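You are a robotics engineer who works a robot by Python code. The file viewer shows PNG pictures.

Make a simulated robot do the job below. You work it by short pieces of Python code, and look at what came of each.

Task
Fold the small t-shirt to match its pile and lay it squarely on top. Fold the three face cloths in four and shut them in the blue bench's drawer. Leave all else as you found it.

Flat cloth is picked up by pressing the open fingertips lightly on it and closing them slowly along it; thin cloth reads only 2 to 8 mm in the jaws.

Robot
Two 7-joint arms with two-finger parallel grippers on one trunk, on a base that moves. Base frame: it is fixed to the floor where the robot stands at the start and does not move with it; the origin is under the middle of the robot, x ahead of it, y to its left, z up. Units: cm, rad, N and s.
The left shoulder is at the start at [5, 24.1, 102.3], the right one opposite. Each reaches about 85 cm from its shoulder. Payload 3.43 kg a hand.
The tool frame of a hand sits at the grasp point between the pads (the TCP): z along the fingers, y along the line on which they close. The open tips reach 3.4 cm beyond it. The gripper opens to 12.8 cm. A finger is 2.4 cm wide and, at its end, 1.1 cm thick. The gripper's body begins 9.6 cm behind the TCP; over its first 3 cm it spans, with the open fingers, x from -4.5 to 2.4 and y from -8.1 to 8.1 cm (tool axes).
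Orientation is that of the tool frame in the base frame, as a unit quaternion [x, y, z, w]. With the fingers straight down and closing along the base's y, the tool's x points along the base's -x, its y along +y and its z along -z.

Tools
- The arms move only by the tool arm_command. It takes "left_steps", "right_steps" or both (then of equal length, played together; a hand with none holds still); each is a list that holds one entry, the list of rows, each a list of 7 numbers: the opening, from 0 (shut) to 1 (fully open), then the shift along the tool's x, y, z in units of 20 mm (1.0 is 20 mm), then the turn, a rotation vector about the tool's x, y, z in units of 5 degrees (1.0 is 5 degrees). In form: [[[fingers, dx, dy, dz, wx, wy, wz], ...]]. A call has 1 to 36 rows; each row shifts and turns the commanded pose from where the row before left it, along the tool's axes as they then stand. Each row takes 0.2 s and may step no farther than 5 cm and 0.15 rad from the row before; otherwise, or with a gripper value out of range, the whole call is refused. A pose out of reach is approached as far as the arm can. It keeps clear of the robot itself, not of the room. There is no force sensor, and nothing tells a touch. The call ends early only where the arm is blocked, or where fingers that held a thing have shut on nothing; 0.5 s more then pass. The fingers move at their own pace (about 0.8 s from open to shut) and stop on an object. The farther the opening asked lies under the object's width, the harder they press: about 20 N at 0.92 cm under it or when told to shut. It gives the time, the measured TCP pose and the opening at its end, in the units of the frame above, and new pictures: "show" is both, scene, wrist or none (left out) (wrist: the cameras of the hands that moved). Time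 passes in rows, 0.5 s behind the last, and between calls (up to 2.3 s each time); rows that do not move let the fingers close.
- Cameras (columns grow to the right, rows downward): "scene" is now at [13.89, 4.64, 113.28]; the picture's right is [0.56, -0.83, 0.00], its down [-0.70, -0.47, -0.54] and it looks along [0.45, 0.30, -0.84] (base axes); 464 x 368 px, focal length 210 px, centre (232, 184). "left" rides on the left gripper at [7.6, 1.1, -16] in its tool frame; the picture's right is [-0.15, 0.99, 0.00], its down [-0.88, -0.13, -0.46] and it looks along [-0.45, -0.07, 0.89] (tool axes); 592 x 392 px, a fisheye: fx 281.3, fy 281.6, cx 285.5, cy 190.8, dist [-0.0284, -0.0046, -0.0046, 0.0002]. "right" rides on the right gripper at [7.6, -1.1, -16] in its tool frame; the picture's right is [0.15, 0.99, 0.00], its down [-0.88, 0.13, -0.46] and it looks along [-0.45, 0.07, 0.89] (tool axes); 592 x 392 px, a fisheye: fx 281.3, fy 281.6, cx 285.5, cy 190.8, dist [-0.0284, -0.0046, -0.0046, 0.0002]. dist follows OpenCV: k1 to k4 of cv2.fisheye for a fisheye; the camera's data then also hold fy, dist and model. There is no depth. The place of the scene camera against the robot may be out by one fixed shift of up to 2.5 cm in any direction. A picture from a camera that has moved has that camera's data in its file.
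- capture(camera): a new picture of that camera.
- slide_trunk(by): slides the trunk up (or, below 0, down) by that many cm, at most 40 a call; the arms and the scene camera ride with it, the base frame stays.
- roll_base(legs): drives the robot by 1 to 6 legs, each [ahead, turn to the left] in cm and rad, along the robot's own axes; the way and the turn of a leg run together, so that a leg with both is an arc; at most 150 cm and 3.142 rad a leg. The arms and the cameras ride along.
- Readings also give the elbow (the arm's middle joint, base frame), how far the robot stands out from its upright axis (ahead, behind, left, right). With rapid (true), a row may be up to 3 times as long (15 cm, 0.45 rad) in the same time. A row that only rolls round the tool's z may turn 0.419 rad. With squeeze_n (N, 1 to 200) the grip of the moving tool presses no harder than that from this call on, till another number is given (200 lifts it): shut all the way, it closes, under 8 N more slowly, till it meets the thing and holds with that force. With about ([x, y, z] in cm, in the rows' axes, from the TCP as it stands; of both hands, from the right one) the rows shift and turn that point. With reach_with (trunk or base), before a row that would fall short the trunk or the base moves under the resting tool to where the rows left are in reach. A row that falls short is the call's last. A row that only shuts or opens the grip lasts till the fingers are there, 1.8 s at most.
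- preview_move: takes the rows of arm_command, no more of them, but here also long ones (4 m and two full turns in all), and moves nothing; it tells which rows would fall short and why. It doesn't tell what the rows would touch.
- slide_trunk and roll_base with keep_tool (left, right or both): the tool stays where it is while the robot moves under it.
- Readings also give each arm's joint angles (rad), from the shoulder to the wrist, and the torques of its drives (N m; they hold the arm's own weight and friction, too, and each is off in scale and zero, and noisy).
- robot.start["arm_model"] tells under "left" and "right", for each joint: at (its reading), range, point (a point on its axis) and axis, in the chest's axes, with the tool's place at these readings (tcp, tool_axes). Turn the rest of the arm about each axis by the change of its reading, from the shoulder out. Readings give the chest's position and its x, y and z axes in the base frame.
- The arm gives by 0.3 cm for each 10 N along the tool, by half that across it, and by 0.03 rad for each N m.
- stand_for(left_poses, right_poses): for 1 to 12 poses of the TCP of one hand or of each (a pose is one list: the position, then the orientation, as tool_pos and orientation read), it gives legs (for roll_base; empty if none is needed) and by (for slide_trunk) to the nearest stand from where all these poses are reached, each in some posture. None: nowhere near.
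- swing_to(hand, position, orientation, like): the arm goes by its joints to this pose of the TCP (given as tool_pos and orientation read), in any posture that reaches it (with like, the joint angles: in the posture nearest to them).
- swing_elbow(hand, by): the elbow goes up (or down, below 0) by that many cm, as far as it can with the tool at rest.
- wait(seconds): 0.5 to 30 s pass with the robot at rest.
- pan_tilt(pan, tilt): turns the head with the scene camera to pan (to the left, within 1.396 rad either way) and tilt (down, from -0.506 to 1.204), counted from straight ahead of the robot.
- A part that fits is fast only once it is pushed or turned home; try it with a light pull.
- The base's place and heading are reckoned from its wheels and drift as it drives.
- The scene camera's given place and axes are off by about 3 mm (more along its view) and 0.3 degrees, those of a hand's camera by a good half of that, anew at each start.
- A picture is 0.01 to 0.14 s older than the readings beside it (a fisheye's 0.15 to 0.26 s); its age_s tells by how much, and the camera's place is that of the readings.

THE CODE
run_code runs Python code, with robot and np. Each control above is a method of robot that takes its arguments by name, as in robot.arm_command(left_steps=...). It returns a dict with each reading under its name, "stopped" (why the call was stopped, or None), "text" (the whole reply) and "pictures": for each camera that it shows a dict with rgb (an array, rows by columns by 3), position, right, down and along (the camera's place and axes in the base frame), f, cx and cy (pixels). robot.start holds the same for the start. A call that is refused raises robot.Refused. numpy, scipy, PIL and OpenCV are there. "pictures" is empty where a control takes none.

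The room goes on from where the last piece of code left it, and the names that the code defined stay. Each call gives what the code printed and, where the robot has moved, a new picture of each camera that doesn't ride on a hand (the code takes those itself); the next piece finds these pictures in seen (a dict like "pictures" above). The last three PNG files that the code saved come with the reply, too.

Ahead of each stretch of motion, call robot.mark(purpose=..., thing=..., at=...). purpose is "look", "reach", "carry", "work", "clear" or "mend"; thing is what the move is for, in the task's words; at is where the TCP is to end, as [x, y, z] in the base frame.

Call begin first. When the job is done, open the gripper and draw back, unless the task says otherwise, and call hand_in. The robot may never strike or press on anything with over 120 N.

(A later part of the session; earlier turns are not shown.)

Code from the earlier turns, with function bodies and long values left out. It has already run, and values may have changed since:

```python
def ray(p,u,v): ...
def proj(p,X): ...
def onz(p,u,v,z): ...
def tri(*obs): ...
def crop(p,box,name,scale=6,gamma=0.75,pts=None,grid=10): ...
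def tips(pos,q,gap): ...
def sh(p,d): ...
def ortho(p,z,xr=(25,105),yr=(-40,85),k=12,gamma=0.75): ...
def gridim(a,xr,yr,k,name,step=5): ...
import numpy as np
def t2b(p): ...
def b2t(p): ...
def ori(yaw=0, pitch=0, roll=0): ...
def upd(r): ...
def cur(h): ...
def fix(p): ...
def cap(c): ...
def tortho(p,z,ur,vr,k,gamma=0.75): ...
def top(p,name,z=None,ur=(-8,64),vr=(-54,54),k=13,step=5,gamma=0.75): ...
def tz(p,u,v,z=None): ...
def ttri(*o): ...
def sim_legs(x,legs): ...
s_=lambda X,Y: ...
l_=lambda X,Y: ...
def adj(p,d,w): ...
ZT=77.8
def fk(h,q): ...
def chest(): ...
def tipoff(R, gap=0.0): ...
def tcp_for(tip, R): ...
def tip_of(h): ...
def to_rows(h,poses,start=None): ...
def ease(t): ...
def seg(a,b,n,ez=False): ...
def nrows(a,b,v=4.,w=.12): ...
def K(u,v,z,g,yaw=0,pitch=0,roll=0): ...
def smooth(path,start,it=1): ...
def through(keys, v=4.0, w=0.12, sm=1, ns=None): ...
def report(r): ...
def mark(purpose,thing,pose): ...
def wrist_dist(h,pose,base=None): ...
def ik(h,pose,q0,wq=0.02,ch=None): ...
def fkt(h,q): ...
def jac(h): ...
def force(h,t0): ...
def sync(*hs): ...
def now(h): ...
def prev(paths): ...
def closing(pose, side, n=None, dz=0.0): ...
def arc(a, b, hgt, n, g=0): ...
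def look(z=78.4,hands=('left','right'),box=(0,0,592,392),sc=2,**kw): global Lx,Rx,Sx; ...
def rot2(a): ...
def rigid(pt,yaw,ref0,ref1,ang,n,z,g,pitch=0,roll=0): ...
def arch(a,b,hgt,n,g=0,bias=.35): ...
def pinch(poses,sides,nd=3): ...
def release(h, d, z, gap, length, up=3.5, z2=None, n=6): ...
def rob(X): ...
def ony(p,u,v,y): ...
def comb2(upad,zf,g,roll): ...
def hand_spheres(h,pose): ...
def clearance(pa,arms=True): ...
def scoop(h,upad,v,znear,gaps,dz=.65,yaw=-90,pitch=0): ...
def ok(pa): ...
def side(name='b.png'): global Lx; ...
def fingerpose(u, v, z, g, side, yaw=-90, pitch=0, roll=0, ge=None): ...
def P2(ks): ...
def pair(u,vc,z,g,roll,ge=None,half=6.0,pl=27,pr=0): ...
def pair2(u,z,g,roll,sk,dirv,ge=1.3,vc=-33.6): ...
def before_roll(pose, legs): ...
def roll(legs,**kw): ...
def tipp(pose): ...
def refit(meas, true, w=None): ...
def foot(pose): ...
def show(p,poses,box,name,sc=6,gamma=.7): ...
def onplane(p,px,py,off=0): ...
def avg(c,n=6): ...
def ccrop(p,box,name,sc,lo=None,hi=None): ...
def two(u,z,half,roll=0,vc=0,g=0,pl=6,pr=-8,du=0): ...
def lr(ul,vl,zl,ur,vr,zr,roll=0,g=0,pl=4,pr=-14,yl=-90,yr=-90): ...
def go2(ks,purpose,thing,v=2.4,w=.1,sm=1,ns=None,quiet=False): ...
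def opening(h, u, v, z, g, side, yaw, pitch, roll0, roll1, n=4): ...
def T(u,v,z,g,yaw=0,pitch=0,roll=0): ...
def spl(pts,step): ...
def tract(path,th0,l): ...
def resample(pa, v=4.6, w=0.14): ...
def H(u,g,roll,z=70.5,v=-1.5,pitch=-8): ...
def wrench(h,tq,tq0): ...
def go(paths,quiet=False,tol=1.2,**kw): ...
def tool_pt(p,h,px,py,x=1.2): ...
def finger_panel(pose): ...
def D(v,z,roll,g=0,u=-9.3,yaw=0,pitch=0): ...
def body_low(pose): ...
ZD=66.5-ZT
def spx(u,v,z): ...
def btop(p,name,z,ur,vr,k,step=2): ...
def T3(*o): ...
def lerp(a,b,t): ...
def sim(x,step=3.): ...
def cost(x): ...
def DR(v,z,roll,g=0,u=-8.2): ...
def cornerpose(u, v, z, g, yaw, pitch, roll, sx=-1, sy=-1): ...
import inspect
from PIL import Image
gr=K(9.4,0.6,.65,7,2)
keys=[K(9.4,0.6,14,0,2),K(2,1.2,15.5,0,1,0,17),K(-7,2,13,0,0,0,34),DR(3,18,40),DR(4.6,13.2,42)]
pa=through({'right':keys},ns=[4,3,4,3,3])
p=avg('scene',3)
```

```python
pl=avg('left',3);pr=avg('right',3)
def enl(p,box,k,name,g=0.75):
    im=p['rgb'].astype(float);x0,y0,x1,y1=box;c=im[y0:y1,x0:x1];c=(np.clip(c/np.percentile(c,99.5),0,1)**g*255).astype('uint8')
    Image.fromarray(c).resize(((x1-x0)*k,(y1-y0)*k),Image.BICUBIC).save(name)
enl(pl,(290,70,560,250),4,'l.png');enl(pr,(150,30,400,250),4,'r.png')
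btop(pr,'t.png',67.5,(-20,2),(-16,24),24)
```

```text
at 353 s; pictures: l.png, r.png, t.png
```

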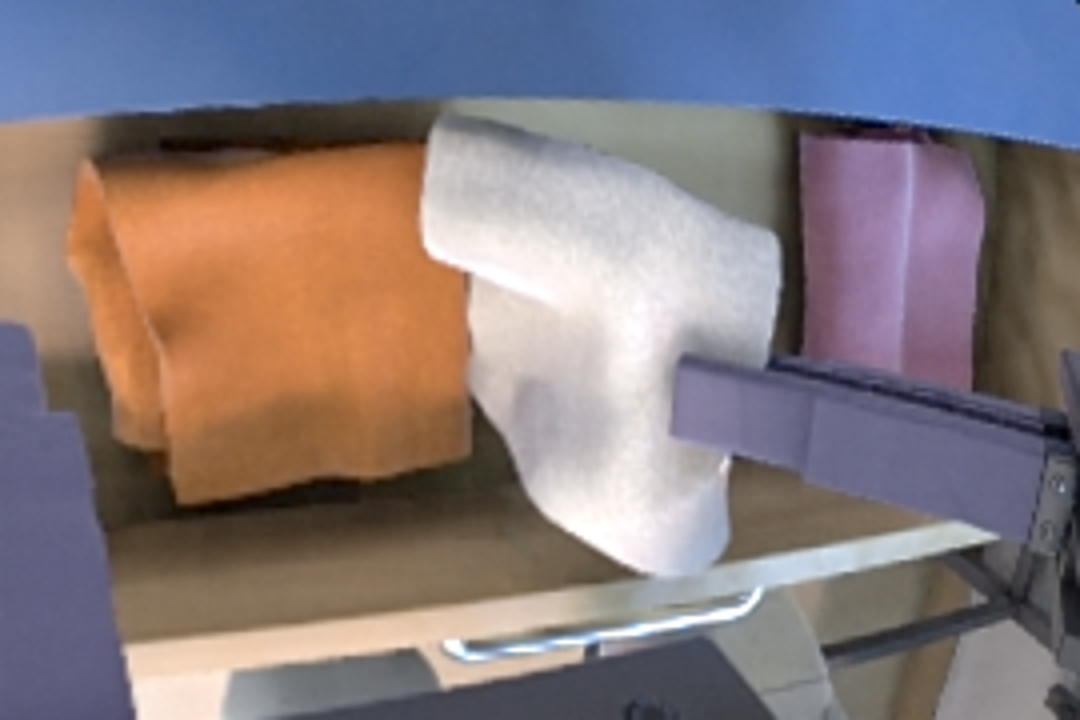

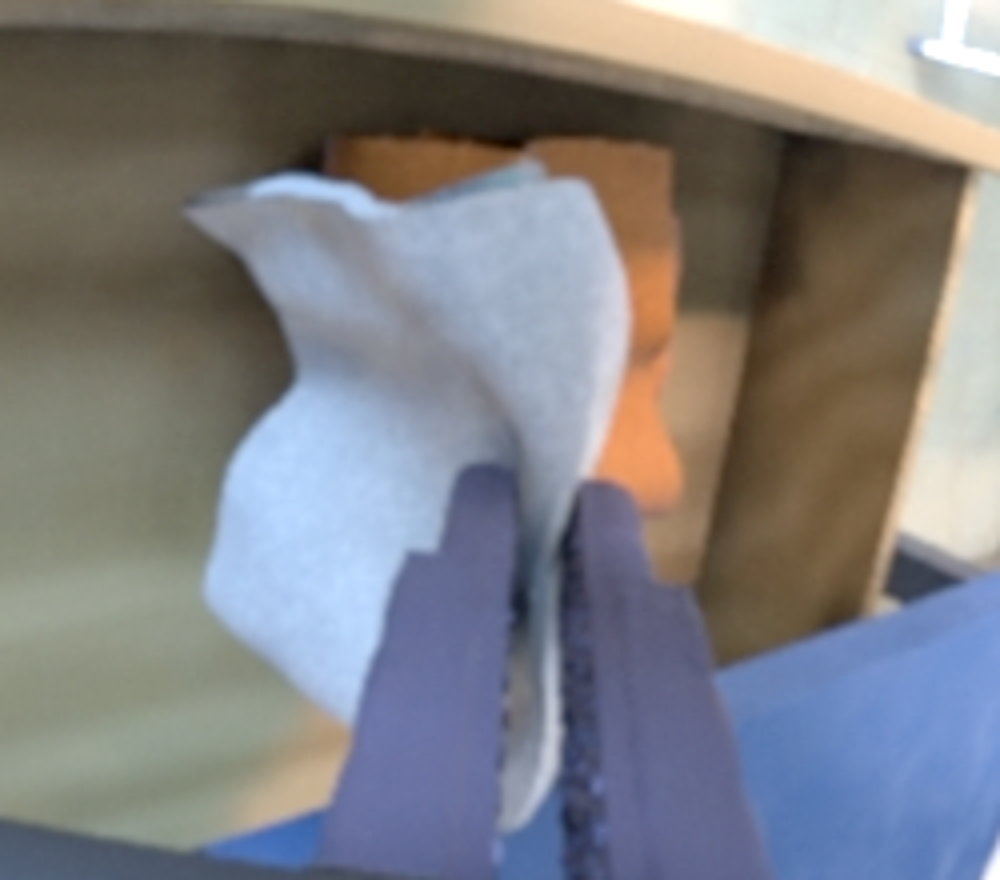

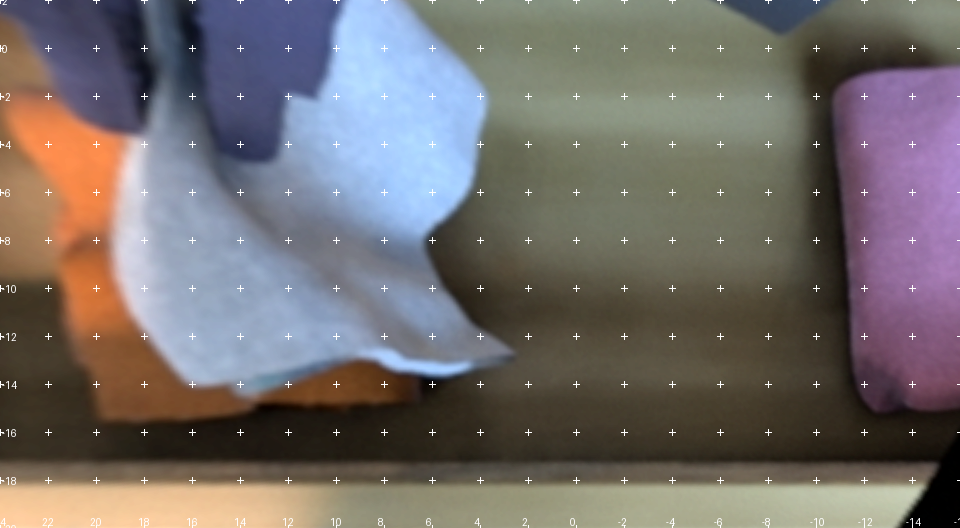

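```python
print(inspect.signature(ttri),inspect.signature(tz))
ps=avg('scene',5)
enl(ps,(165,250,245,340),11,'s.png')
for a in [((197.5,82.5),(217.6,326))]:
    try: print(ttri(pr,a[0],ps,a[1]))
    except Exception as e:
        print(e)
        try: print(ttri((pr,*a[0]),(ps,*a[1])))
        except Exception as e: print(e)
print(b2t(np.array(ps['position'])),b2t(np.array(pr['position'])),b2t(np.array(pl['position'])))
```

```text
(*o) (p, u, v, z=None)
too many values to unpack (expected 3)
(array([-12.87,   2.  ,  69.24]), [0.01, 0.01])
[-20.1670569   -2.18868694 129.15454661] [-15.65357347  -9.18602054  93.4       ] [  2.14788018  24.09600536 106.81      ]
at 353 s; pictures: s.png
```

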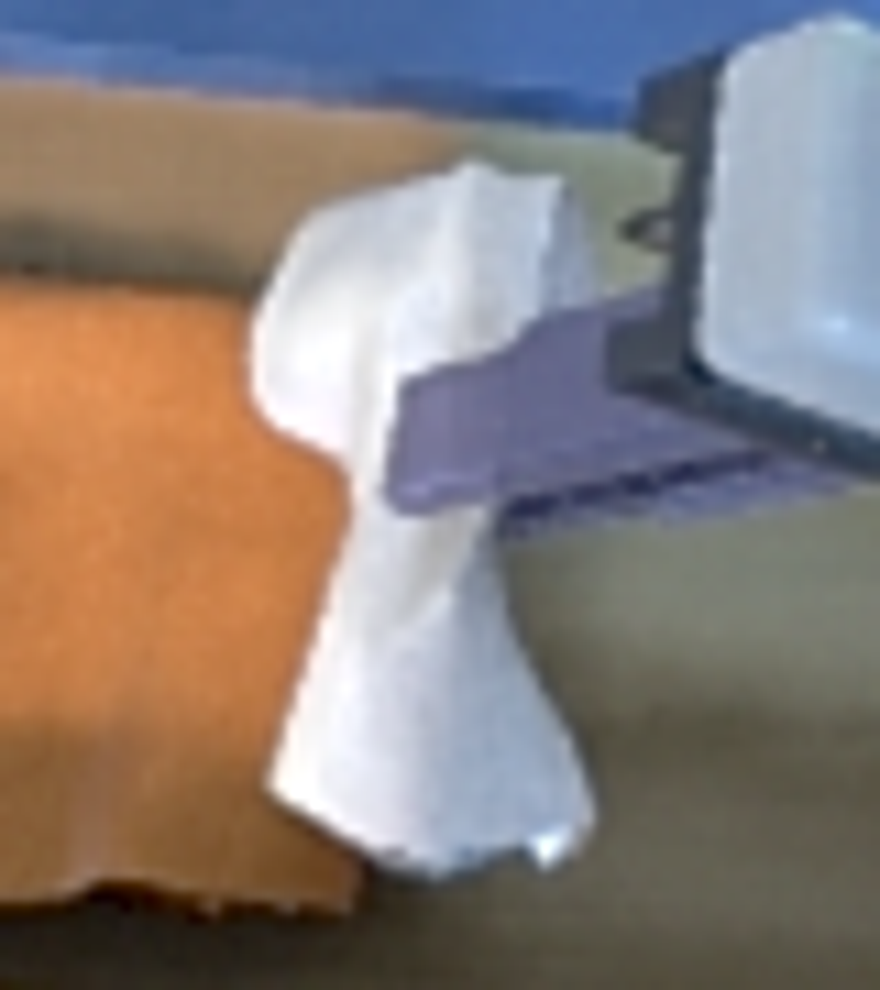

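```python
keys=[DR(6.3,11.7,43),DR(6.0,10.4,44),DR(3.8,9.7,45),DR(.9,8.6,46),DR(-2,6.8,47),DR(-4.3,4.7,48),DR(-5.8,2.9,48)]
pa=through({'right':keys},ns=[2,1,2,2,2,2,2])
assert ok(pa)
for q in pa['right'][-4:]:print(tipp(q),body_low(q))
mark('carry','white face cloth',keys[-1])
go(pa)
ps=avg('scene',4);pl=avg('left',3);pr=avg('right',3)
enl(ps,(130,240,350,368),5,'s.png');enl(pl,(290,70,560,250),4,'l.png');enl(pr,(130,30,430,270),3,'r.png')
```

```text
every row is in reach
[-8.2 -3.1 -5.6] [ -3.7 -18.2  75.1]
[-8.2 -4.2 -6.6] [ -3.7 -19.3  73.9]
[-8.2 -5.1 -7.5] [ -3.7 -20.1  73. ]
[-8.2 -5.8 -8.4] [ -3.7 -20.9  72.1]
t=356.2 stopped=None
 left tip [-4.08 24.91  9.08] gap 0.00 q [1.51, 1.27, -1.65, 2.3, 1.4, -1.45, -2.06] elbow [-23.0, 50.0, 117.0] tq [7.6, -1.0, 5.8, -0.1, -0.1, 0.2, 0.0]
 right tip [-8.2  -5.86 -8.48] gap 0.92 q [0.88, 0.85, -1.8, 1.86, -1.54, 0.33, -2.52] elbow [-17.0, -50.0, 103.0] tq [8.5, 2.5, 5.1, 3.4, 0.1, -0.5, 0.0] 
 chest [-38.9  -3.6 117.6]
 err right [ 0.01 -0.05 -0.08] 0.002
at 356 s; pictures: scene, s.png, l.png, r.png
```

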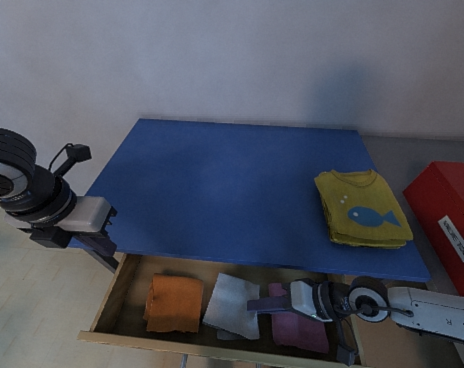

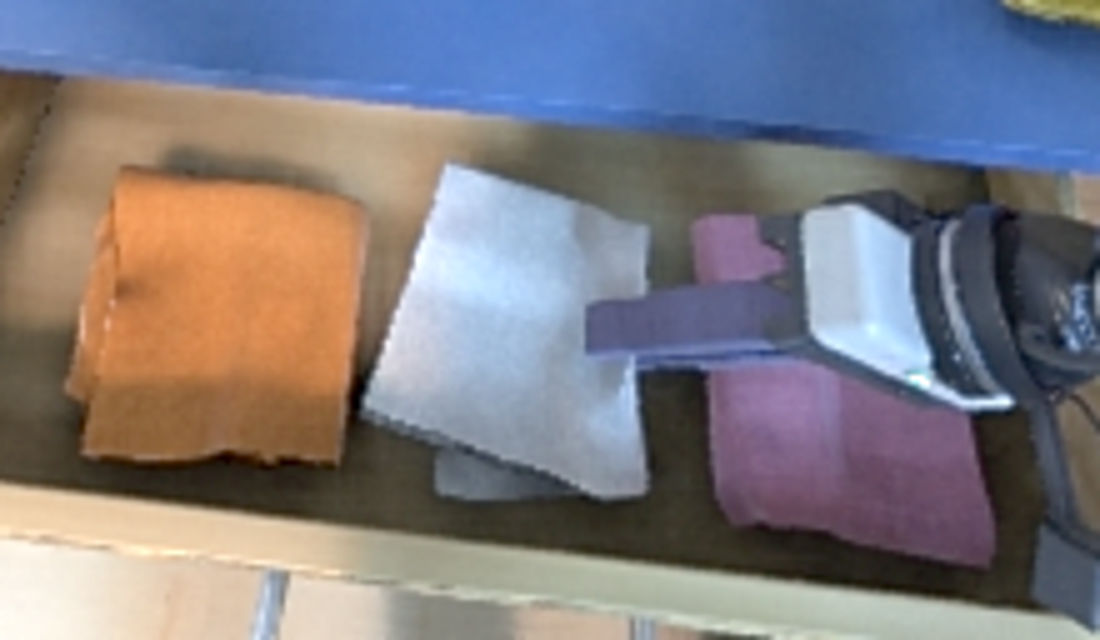

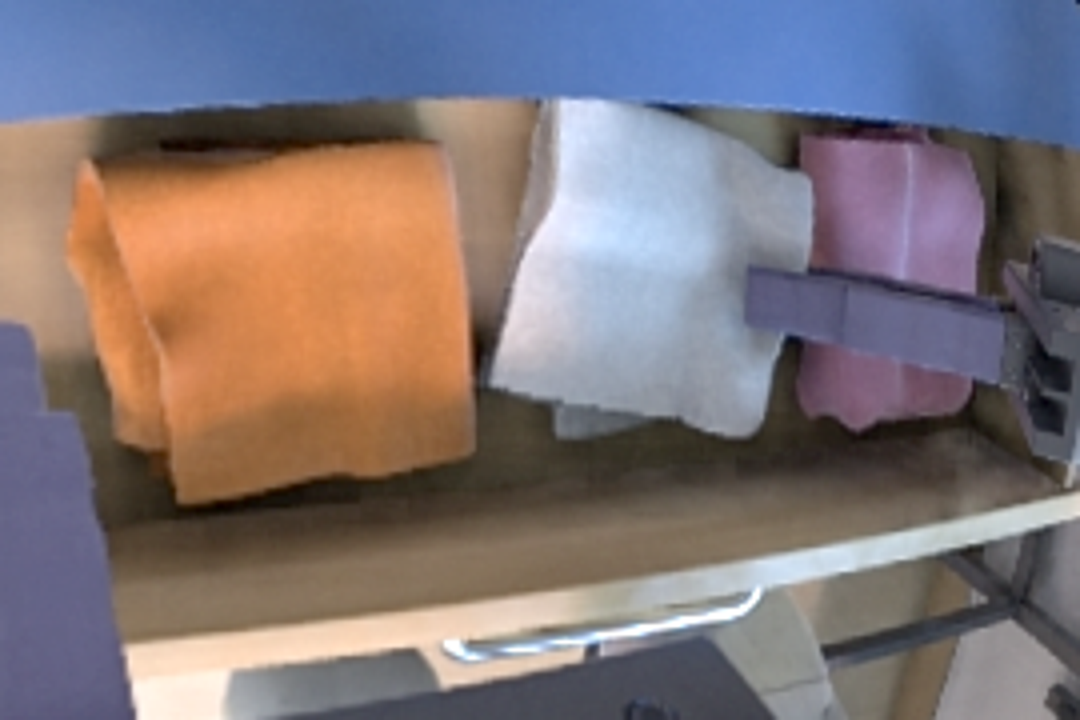

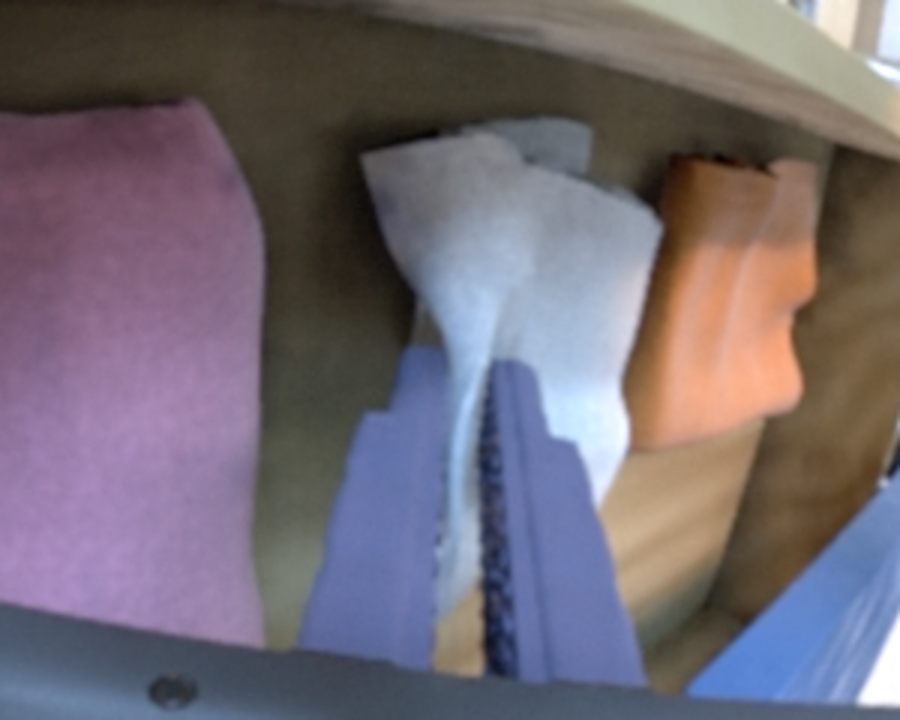

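```python
ps=avg('scene',8);pl=avg('left',6);pr=avg('right',6)
btop(ps,'s.png',67.3,(-19,3),(-14,10),40)
btop(pl,'l.png',67.3,(-19,3),(-14,10),40)
btop(pr,'r.png',67.3,(-19,3),(-14,10),40)
```

```text
at 356 s; pictures: s.png, l.png, r.png
```

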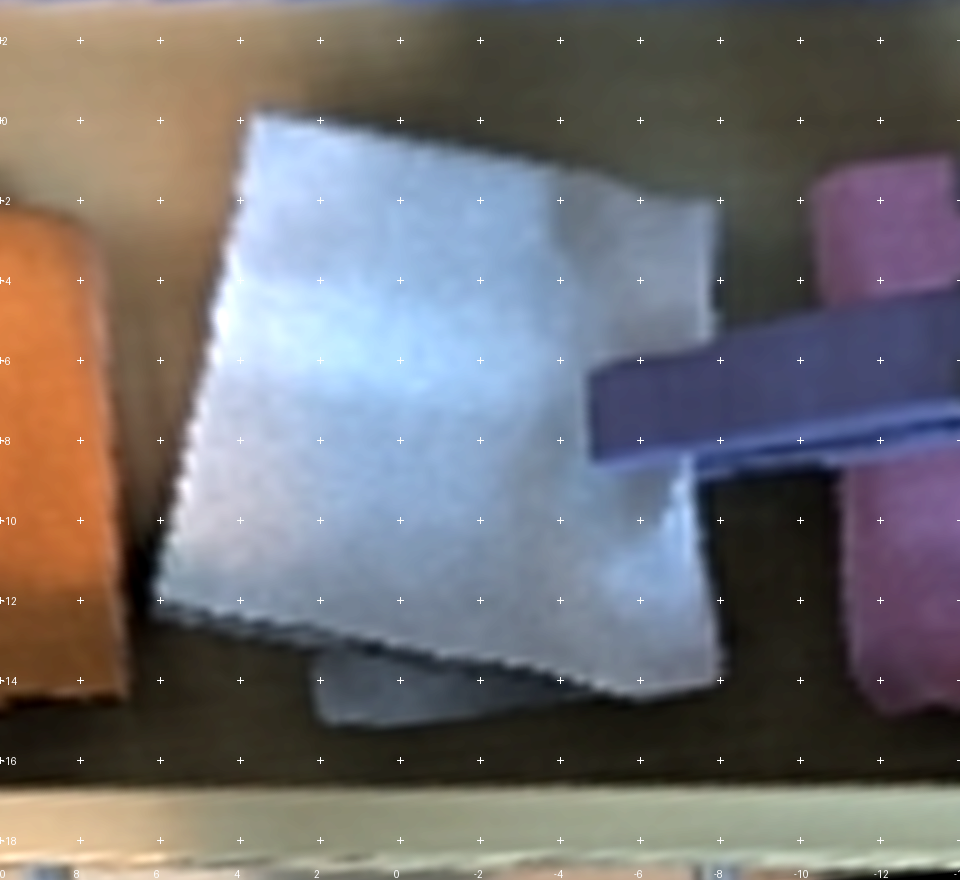

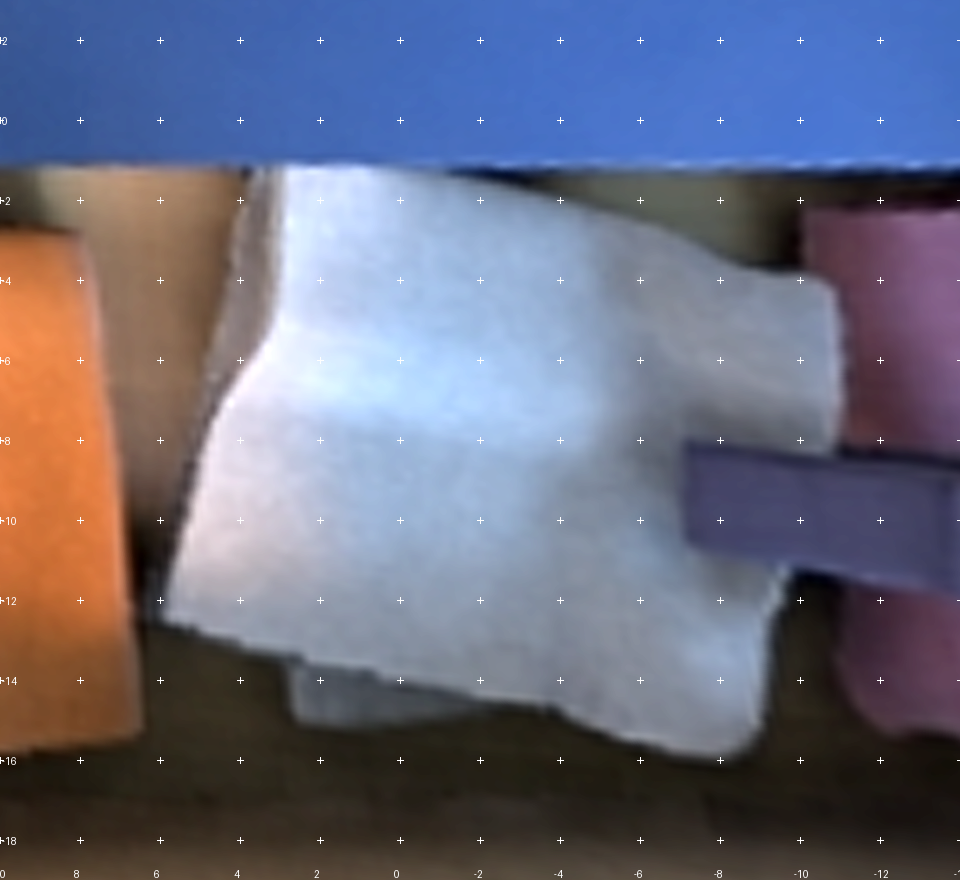

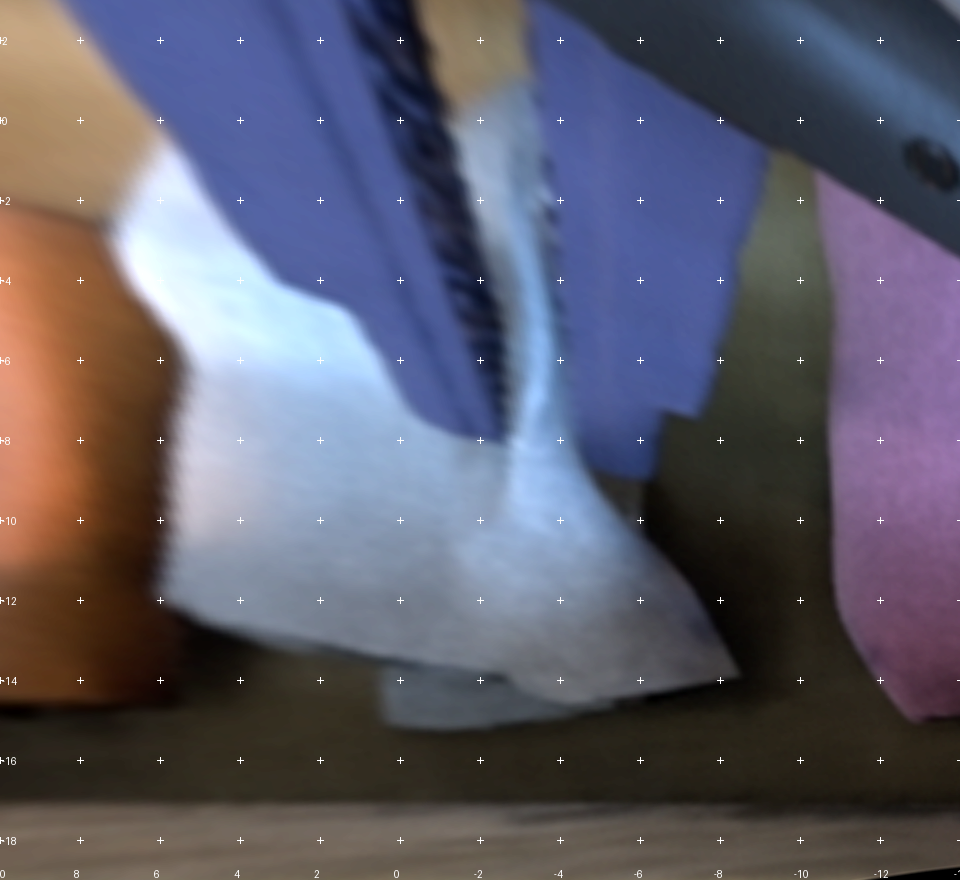

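```python
def tri_px(p,u,v,z=67.3):
    return None
a0=T(-10.9,4.6,67.15,0,-186)
keys=[T(-7.5,15,82,0,-181),T(-10.5,5.5,74,0,-185),T(-10.9,4.6,69.5,0,-186),a0]
pa=through({'left':keys},ns=[4,4,2,2])
print(ok(pa))
piv=np.array([-8.2,-5.9]);rel=np.array([-10.9,4.6])-piv
def arcp(a,z):
    c,s=np.cos(np.radians(a)),np.sin(np.radians(a));q=piv+[c*rel[0]-s*rel[1],s*rel[0]+c*rel[1]]
    return T(q[0],q[1],z,0,-186+a)
arc=[arcp(a,67.1) for a in np.linspace(2,16,8)]
print(ok({'left':pa['left']+arc}))
for q in pa['left']+arc:print(tipp(q),body_low(q))
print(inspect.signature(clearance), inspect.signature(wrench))
```

```text
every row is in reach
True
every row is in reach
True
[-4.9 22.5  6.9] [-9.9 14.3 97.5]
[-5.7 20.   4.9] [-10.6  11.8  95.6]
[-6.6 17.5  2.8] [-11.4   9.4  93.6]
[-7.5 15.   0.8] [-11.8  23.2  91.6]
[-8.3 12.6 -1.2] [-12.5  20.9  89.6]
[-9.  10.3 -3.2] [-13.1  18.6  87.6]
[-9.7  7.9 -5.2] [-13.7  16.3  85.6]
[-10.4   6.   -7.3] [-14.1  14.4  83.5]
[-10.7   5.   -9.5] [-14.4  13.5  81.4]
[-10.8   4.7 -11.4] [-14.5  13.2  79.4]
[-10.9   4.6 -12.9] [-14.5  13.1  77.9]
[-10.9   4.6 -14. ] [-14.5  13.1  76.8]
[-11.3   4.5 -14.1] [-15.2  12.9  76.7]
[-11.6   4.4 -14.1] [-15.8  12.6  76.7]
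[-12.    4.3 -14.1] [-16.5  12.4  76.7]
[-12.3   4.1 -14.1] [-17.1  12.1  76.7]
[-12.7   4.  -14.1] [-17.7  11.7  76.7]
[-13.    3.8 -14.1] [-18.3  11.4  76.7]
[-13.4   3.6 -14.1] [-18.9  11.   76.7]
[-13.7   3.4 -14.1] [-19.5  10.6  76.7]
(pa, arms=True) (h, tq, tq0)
at 356 s; pictures: scene
```

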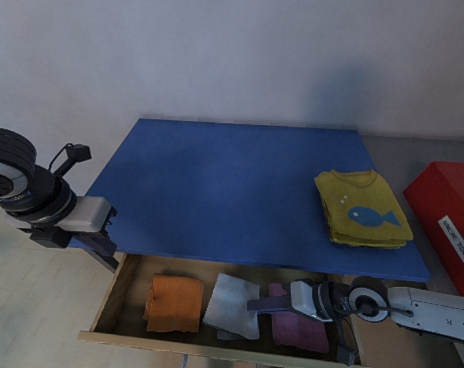

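```python
def KA(u,v,z,g,yaw,pitch=0,roll=0): return K(u,v,z-ZT,g,yaw,pitch,roll)
keys=[KA(-7.5,15,82,0,-181),KA(-10.5,5.5,74,0,-185),KA(-10.9,4.6,69.3,0,-186)]
pa=through({'left':keys},ns=[4,4,3])
assert ok(pa)
for q in pa['left']:print(tipp(q),body_low(q))
try: print(clearance(pa))
except Exception as e: print(e)
```

```text
every row is in reach
[-4.9 22.5  7.8] [-9.9 14.3 98.4]
[-5.7 20.   6.6] [-10.6  11.8  97.3]
[-6.6 17.5  5.4] [-11.4   9.4  96.1]
[-7.5 15.   4. ] [-11.8  23.2  94.8]
[-8.3 12.6  2.2] [-12.5  20.9  93. ]
[-9.  10.3  0.2] [-13.1  18.6  91. ]
[-9.7  7.9 -1.8] [-13.7  16.3  89. ]
[-10.3   6.   -3.7] [-14.1  14.5  87.1]
[-10.6   5.2  -5.4] [-14.4  13.7  85.4]
[-10.8   4.9  -6.9] [-14.4  13.4  83.9]
[-10.9   4.6  -8.5] [-14.5  13.1  82.3]
[28.7 26.  23.3 20.5 17.5 14.4 11.4  9.   7.7  7.1  6.8]
at 356 s; pictures: scene
```

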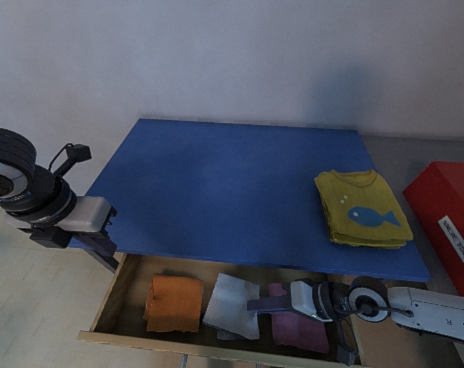

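```python
mark('mend','white face cloth',keys[-1])
r=go(pa)
pl2=avg('left',4);ps2=avg('scene',4);pr2=avg('right',4)
Image.fromarray(pl2['rgb'].astype('uint8')).save('l0.png')
btop(pl2,'l.png',67.0,(-19,3),(-14,10),40)
enl(pr2,(130,30,430,270),3,'r.png')
```

```text
t=359.0 stopped=None
 left tip [-10.95   4.53  -8.48] gap 0.00 q [1.14, 0.48, -1.91, 2.04, 0.97, -1.31, -1.53] elbow [-8.0, 33.0, 105.0] tq [10.3, -1.1, 5.1, 2.4, 0.1, 0.0, 0.0]
 right tip [-8.21 -5.84 -8.44] gap 0.92 q [0.89, 0.85, -1.8, 1.86, -1.54, 0.33, -2.51] elbow [-17.0, -50.0, 103.0] tq [7.8, 2.3, 5.0, 3.1, 0.3, -0.6, -0.0] 
 chest [-38.9  -3.6 117.6]
 err left [-0.02 -0.09  0.02] 0.006
at 359 s; pictures: scene, l0.png, l.png, r.png
```

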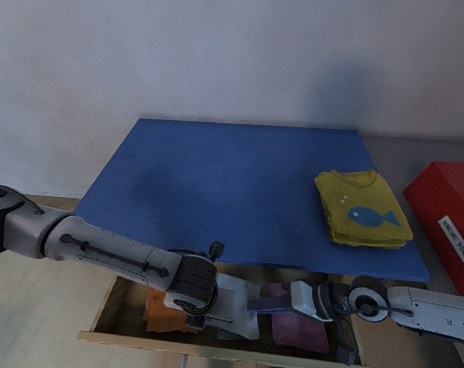

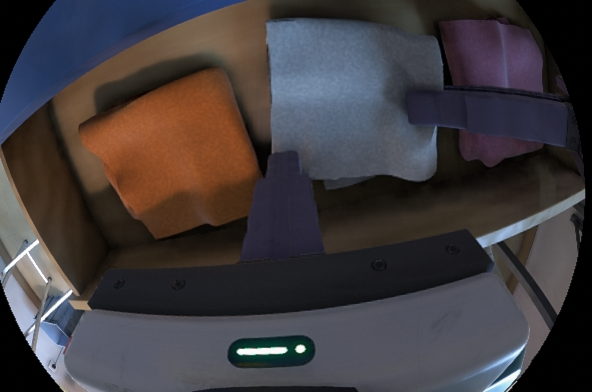

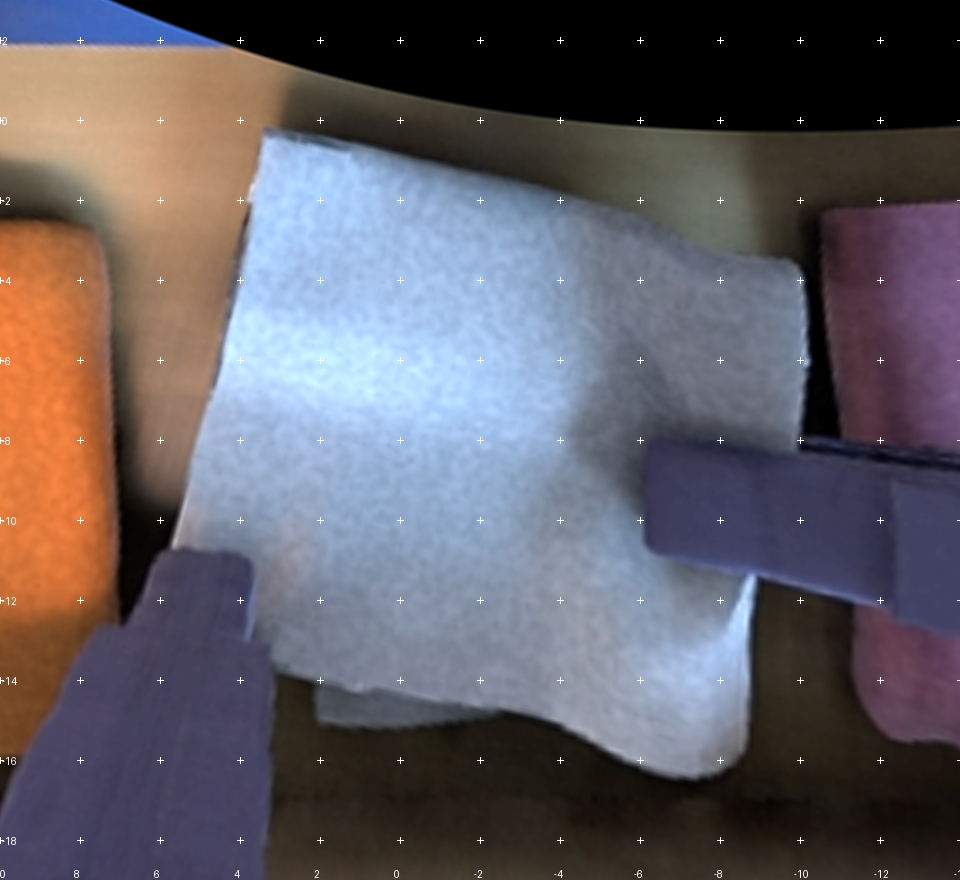

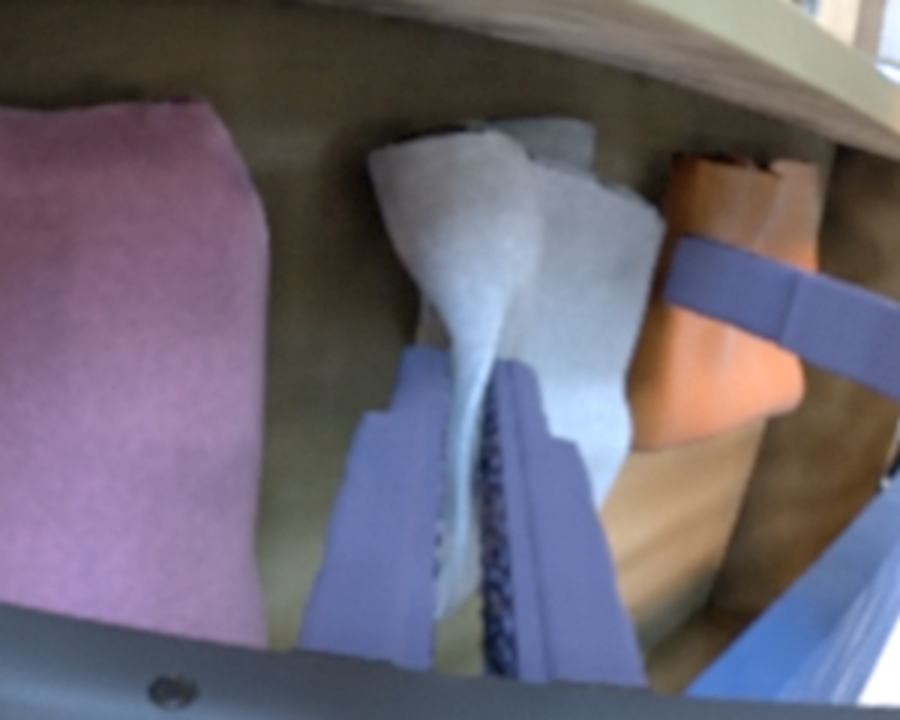

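```python
a0=KA(-11.0,4.55,67.1,0,-186)
pa={'left':[KA(-10.95,4.6,68.3,0,-186),KA(-11,4.55,67.6,0,-186),a0]}
mark('mend','white face cloth',a0)
r=go(pa)
```

```text
t=359.8 stopped=None
 left tip [-11.03   4.45 -10.59] gap 0.00 q [1.1, 0.46, -1.93, 1.99, 0.93, -1.28, -1.54] elbow [-9.0, 33.0, 104.0] tq [9.4, -0.4, 4.5, 2.2, 0.0, 0.0, 0.1]
 right tip [-8.23 -5.84 -8.44] gap 0.92 q [0.89, 0.85, -1.8, 1.86, -1.54, 0.33, -2.51] elbow [-17.0, -50.0, 103.0] tq [7.7, 2.0, 5.4, 2.5, 0.4, -0.6, -0.0] 
 chest [-38.9  -3.6 117.6]
 err left [-0.   -0.11  0.11] 0.005
at 360 s; pictures: scene
```

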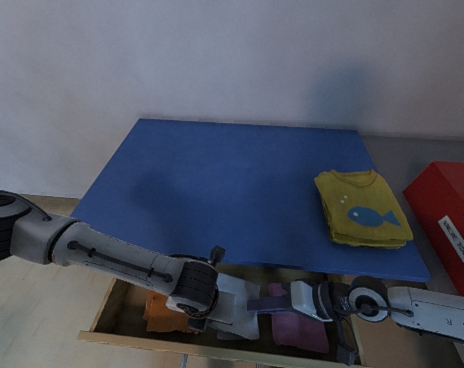

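```python
piv=np.array([-8.2,-5.9]);rel=np.array([-11.0,4.55])-piv
def arcp(a,z):
    c,s=np.cos(np.radians(a)),np.sin(np.radians(a));q=piv+[c*rel[0]-s*rel[1],s*rel[0]+c*rel[1]]
    return KA(q[0],q[1],z,0,-186+a)
arc=[arcp(a,z) for a,z in zip([1,3,5.5,8,10.5,12.5,14],[66.98]*7)]
assert ok({'left':arc})
mark('mend','white face cloth',arc[-1])
go({'left':arc})
pl2=avg('left',4);ps2=avg('scene',4);pr2=avg('right',4)
btop(ps2,'s.png',67.0,(-19,3),(-14,10),40)
btop(pl2,'l.png',67.0,(-19,3),(-14,10),40)
enl(pr2,(130,30,430,270),3,'r.png')
```

```text
every row is in reach
t=361.7 stopped=None
 left tip [-13.41   3.49 -10.64] gap 0.00 q [1.02, 0.44, -1.9, 2.04, 0.85, -1.35, -1.24] elbow [-10.0, 32.0, 102.0] tq [7.6, -1.4, 3.7, 2.9, 0.3, 0.1, 0.1]
 right tip [-8.23 -5.83 -8.44] gap 0.92 q [0.89, 0.85, -1.8, 1.86, -1.54, 0.33, -2.51] elbow [-17.0, -50.0, 103.0] tq [7.5, 2.4, 5.3, 2.9, 0.2, -0.7, 0.1] 
 chest [-38.9  -3.6 117.6]
 err left [ 0.02 -0.07  0.19] 0.006
at 362 s; pictures: scene, s.png, l.png, r.png
```

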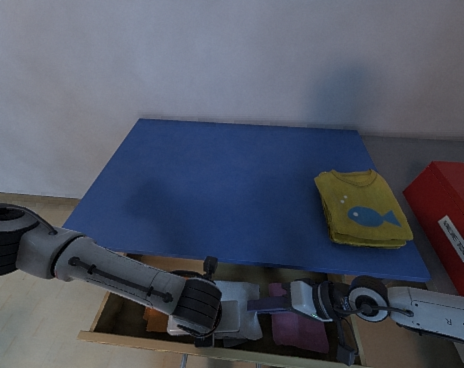

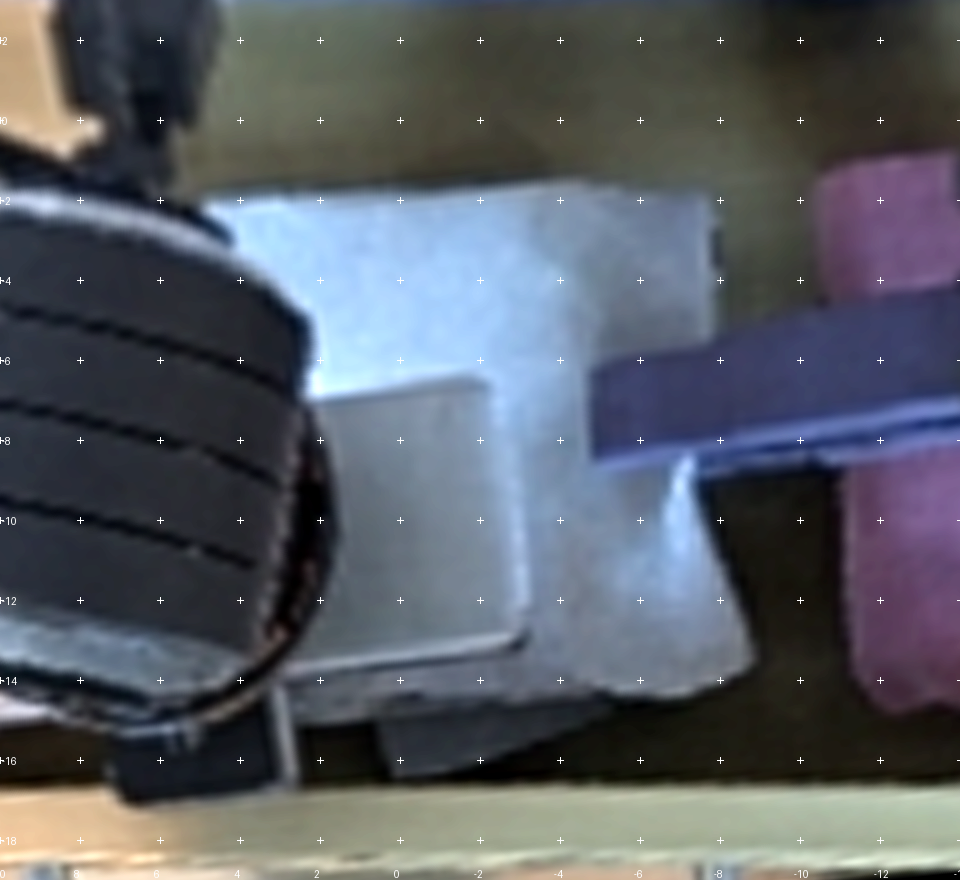

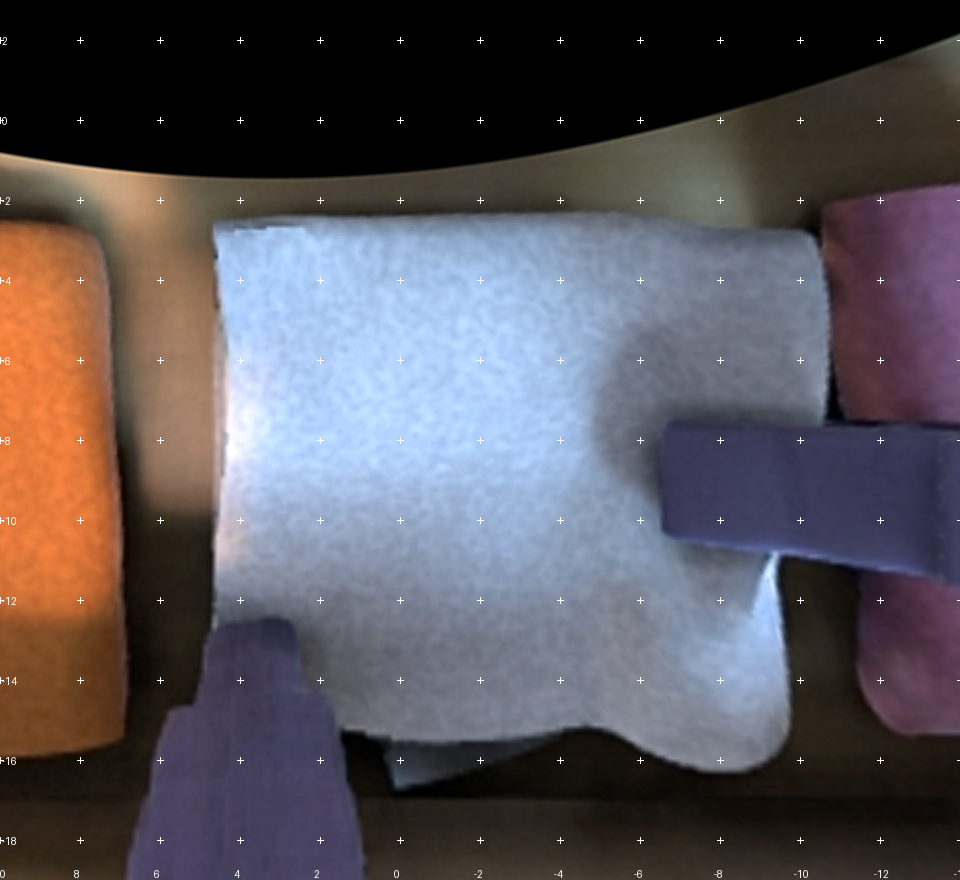

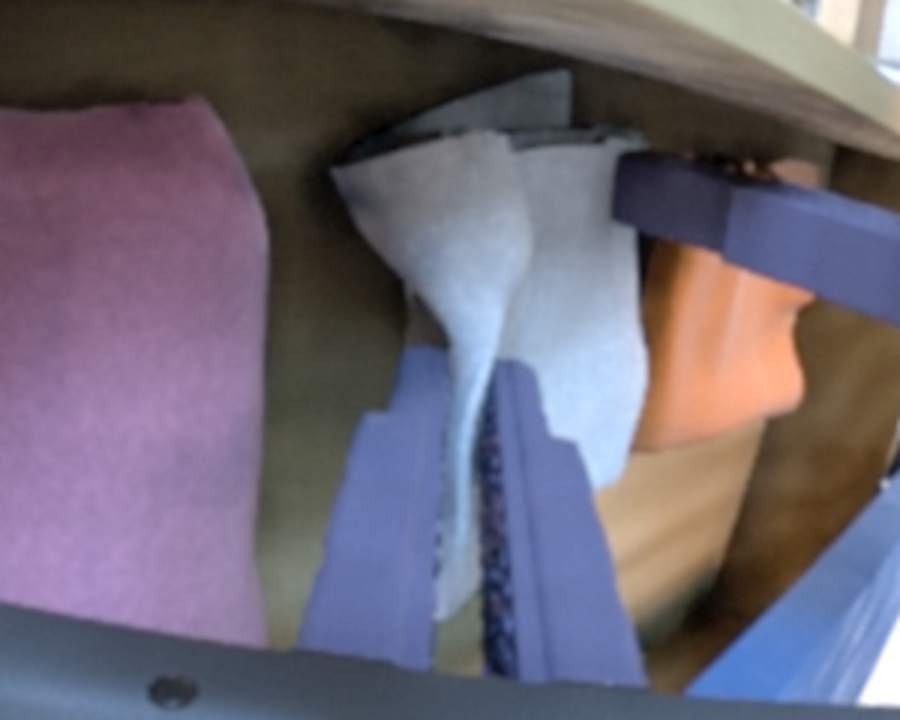

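```python
arc=[arcp(a,66.98) for a in [13,11,8,5,2,-1,-3,-4]]
assert ok({'left':arc})
mark('mend','white face cloth',arc[-1])
go({'left':arc})
pl2=avg('left',4);ps2=avg('scene',4);pr2=avg('right',4)
btop(ps2,'s.png',67.0,(-19,3),(-14,10),40)
btop(pl2,'l.png',67.0,(-19,3),(-14,10),40)
enl(pr2,(130,30,430,270),3,'r.png')
```

```text
every row is in reach
t=363.5 stopped=None
 left tip [-10.43   4.62 -10.65] gap 0.00 q [1.12, 0.46, -1.94, 1.98, 0.95, -1.26, -1.62] elbow [-9.0, 33.0, 104.0] tq [10.1, -0.9, 4.6, 1.1, -0.2, -0.1, 0.0]
 right tip [-8.22 -5.85 -8.44] gap 0.92 q [0.89, 0.85, -1.8, 1.86, -1.54, 0.33, -2.51] elbow [-17.0, -50.0, 103.0] tq [8.0, 2.6, 5.4, 3.5, 0.2, -0.6, -0.0] 
 chest [-38.9  -3.6 117.6]
 err left [-0.15 -0.13  0.17] 0.004
at 364 s; pictures: scene, s.png, l.png, r.png
```

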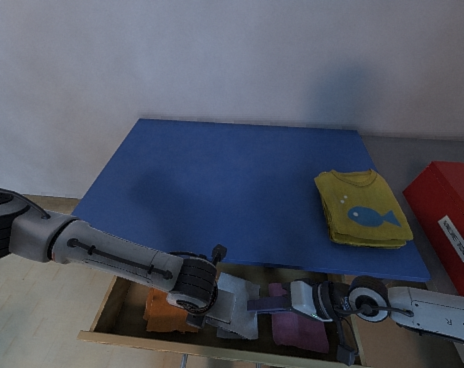

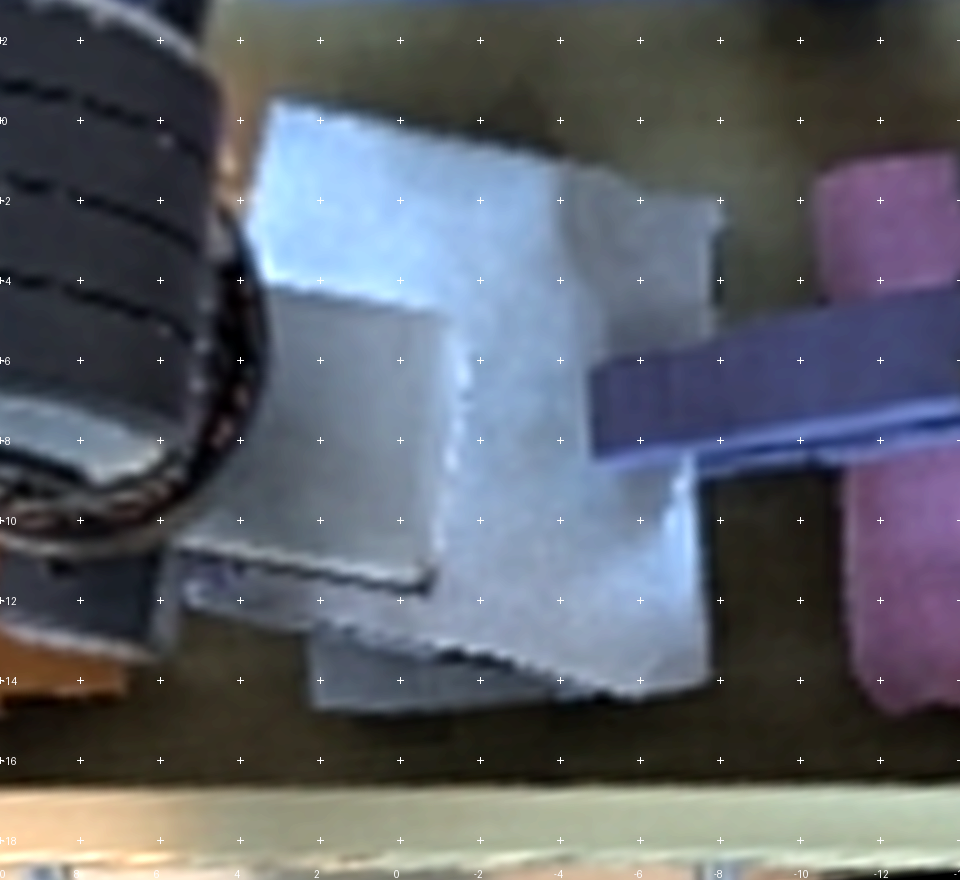

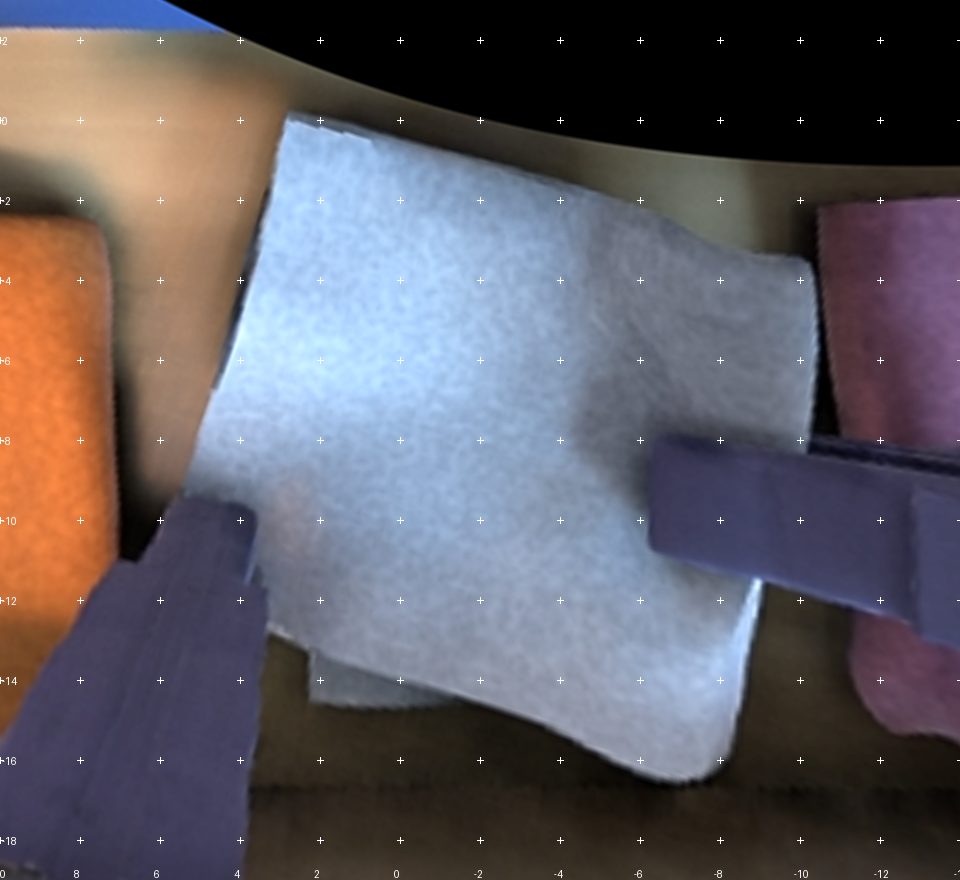

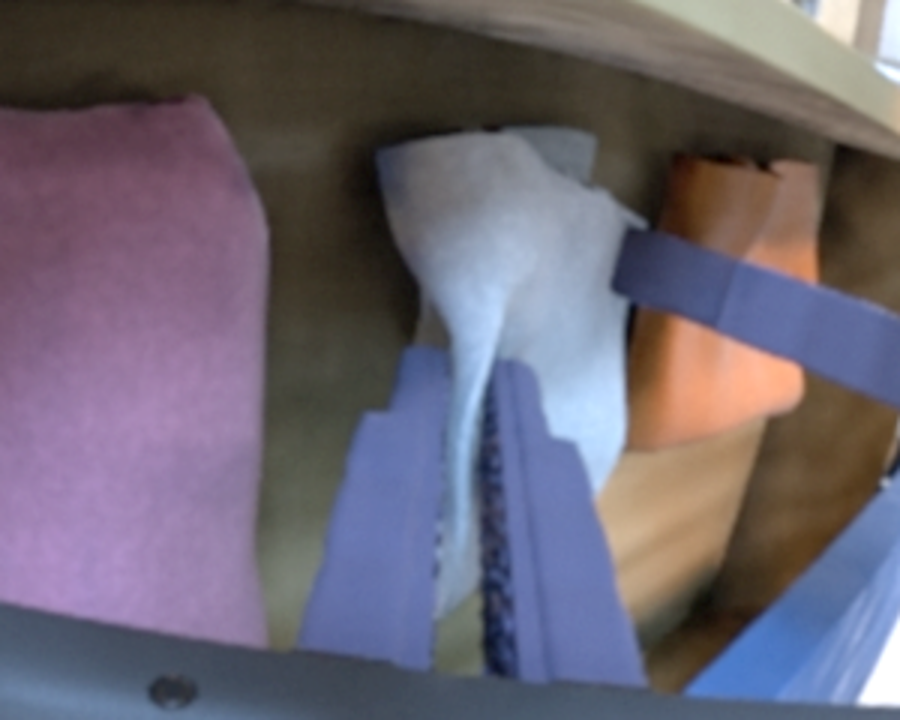

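```python
keys=[KA(-10.3,4.65,68.8,0,-189),KA(-9.8,4.6,70.3,2,-160),KA(-9.2,4.5,70.3,4,-115),KA(-8.8,4.4,69.2,4,-94)]
pa=through({'left':keys},ns=[2,2,3,2])
assert ok(pa)
print(clearance(pa))
mark('mend','white face cloth',keys[-1])
go(pa)
pl2=avg('left',4);ps2=avg('scene',4);pr2=avg('right',4)
Image.fromarray(pl2['rgb'].astype('uint8')).save('l0.png')
btop(pl2,'l.png',67.0,(-19,3),(-14,10),40)
enl(pr2,(130,30,430,270),3,'r.png')
```

```text
every row is in reach
[6.8 6.8 6.7 6.8 6.7 6.4 6.2 6.1 6.1 6.3 6.3 6.5 6.6 6.9 7.1 7.3 7.6 7.9]
t=367.6 stopped=None
 left tip [-8.82  4.4  -8.57] gap 4.04 q [0.89, 0.51, -1.6, 1.98, 0.88, -1.5, -0.13] elbow [-12.0, 34.0, 100.0] tq [9.4, -0.5, 5.2, 2.9, 0.0, 0.0, 0.0]
 right tip [-8.21 -5.85 -8.44] gap 0.92 q [0.89, 0.85, -1.8, 1.86, -1.55, 0.33, -2.51] elbow [-17.0, -50.0, 103.0] tq [7.5, 2.7, 5.5, 3.0, 0.4, -0.6, -0.1] 
 chest [-38.9  -3.6 117.5]
 err left [-0.01 -0.01  0.03] 0.006
at 368 s; pictures: scene, l0.png, l.png, r.png
```

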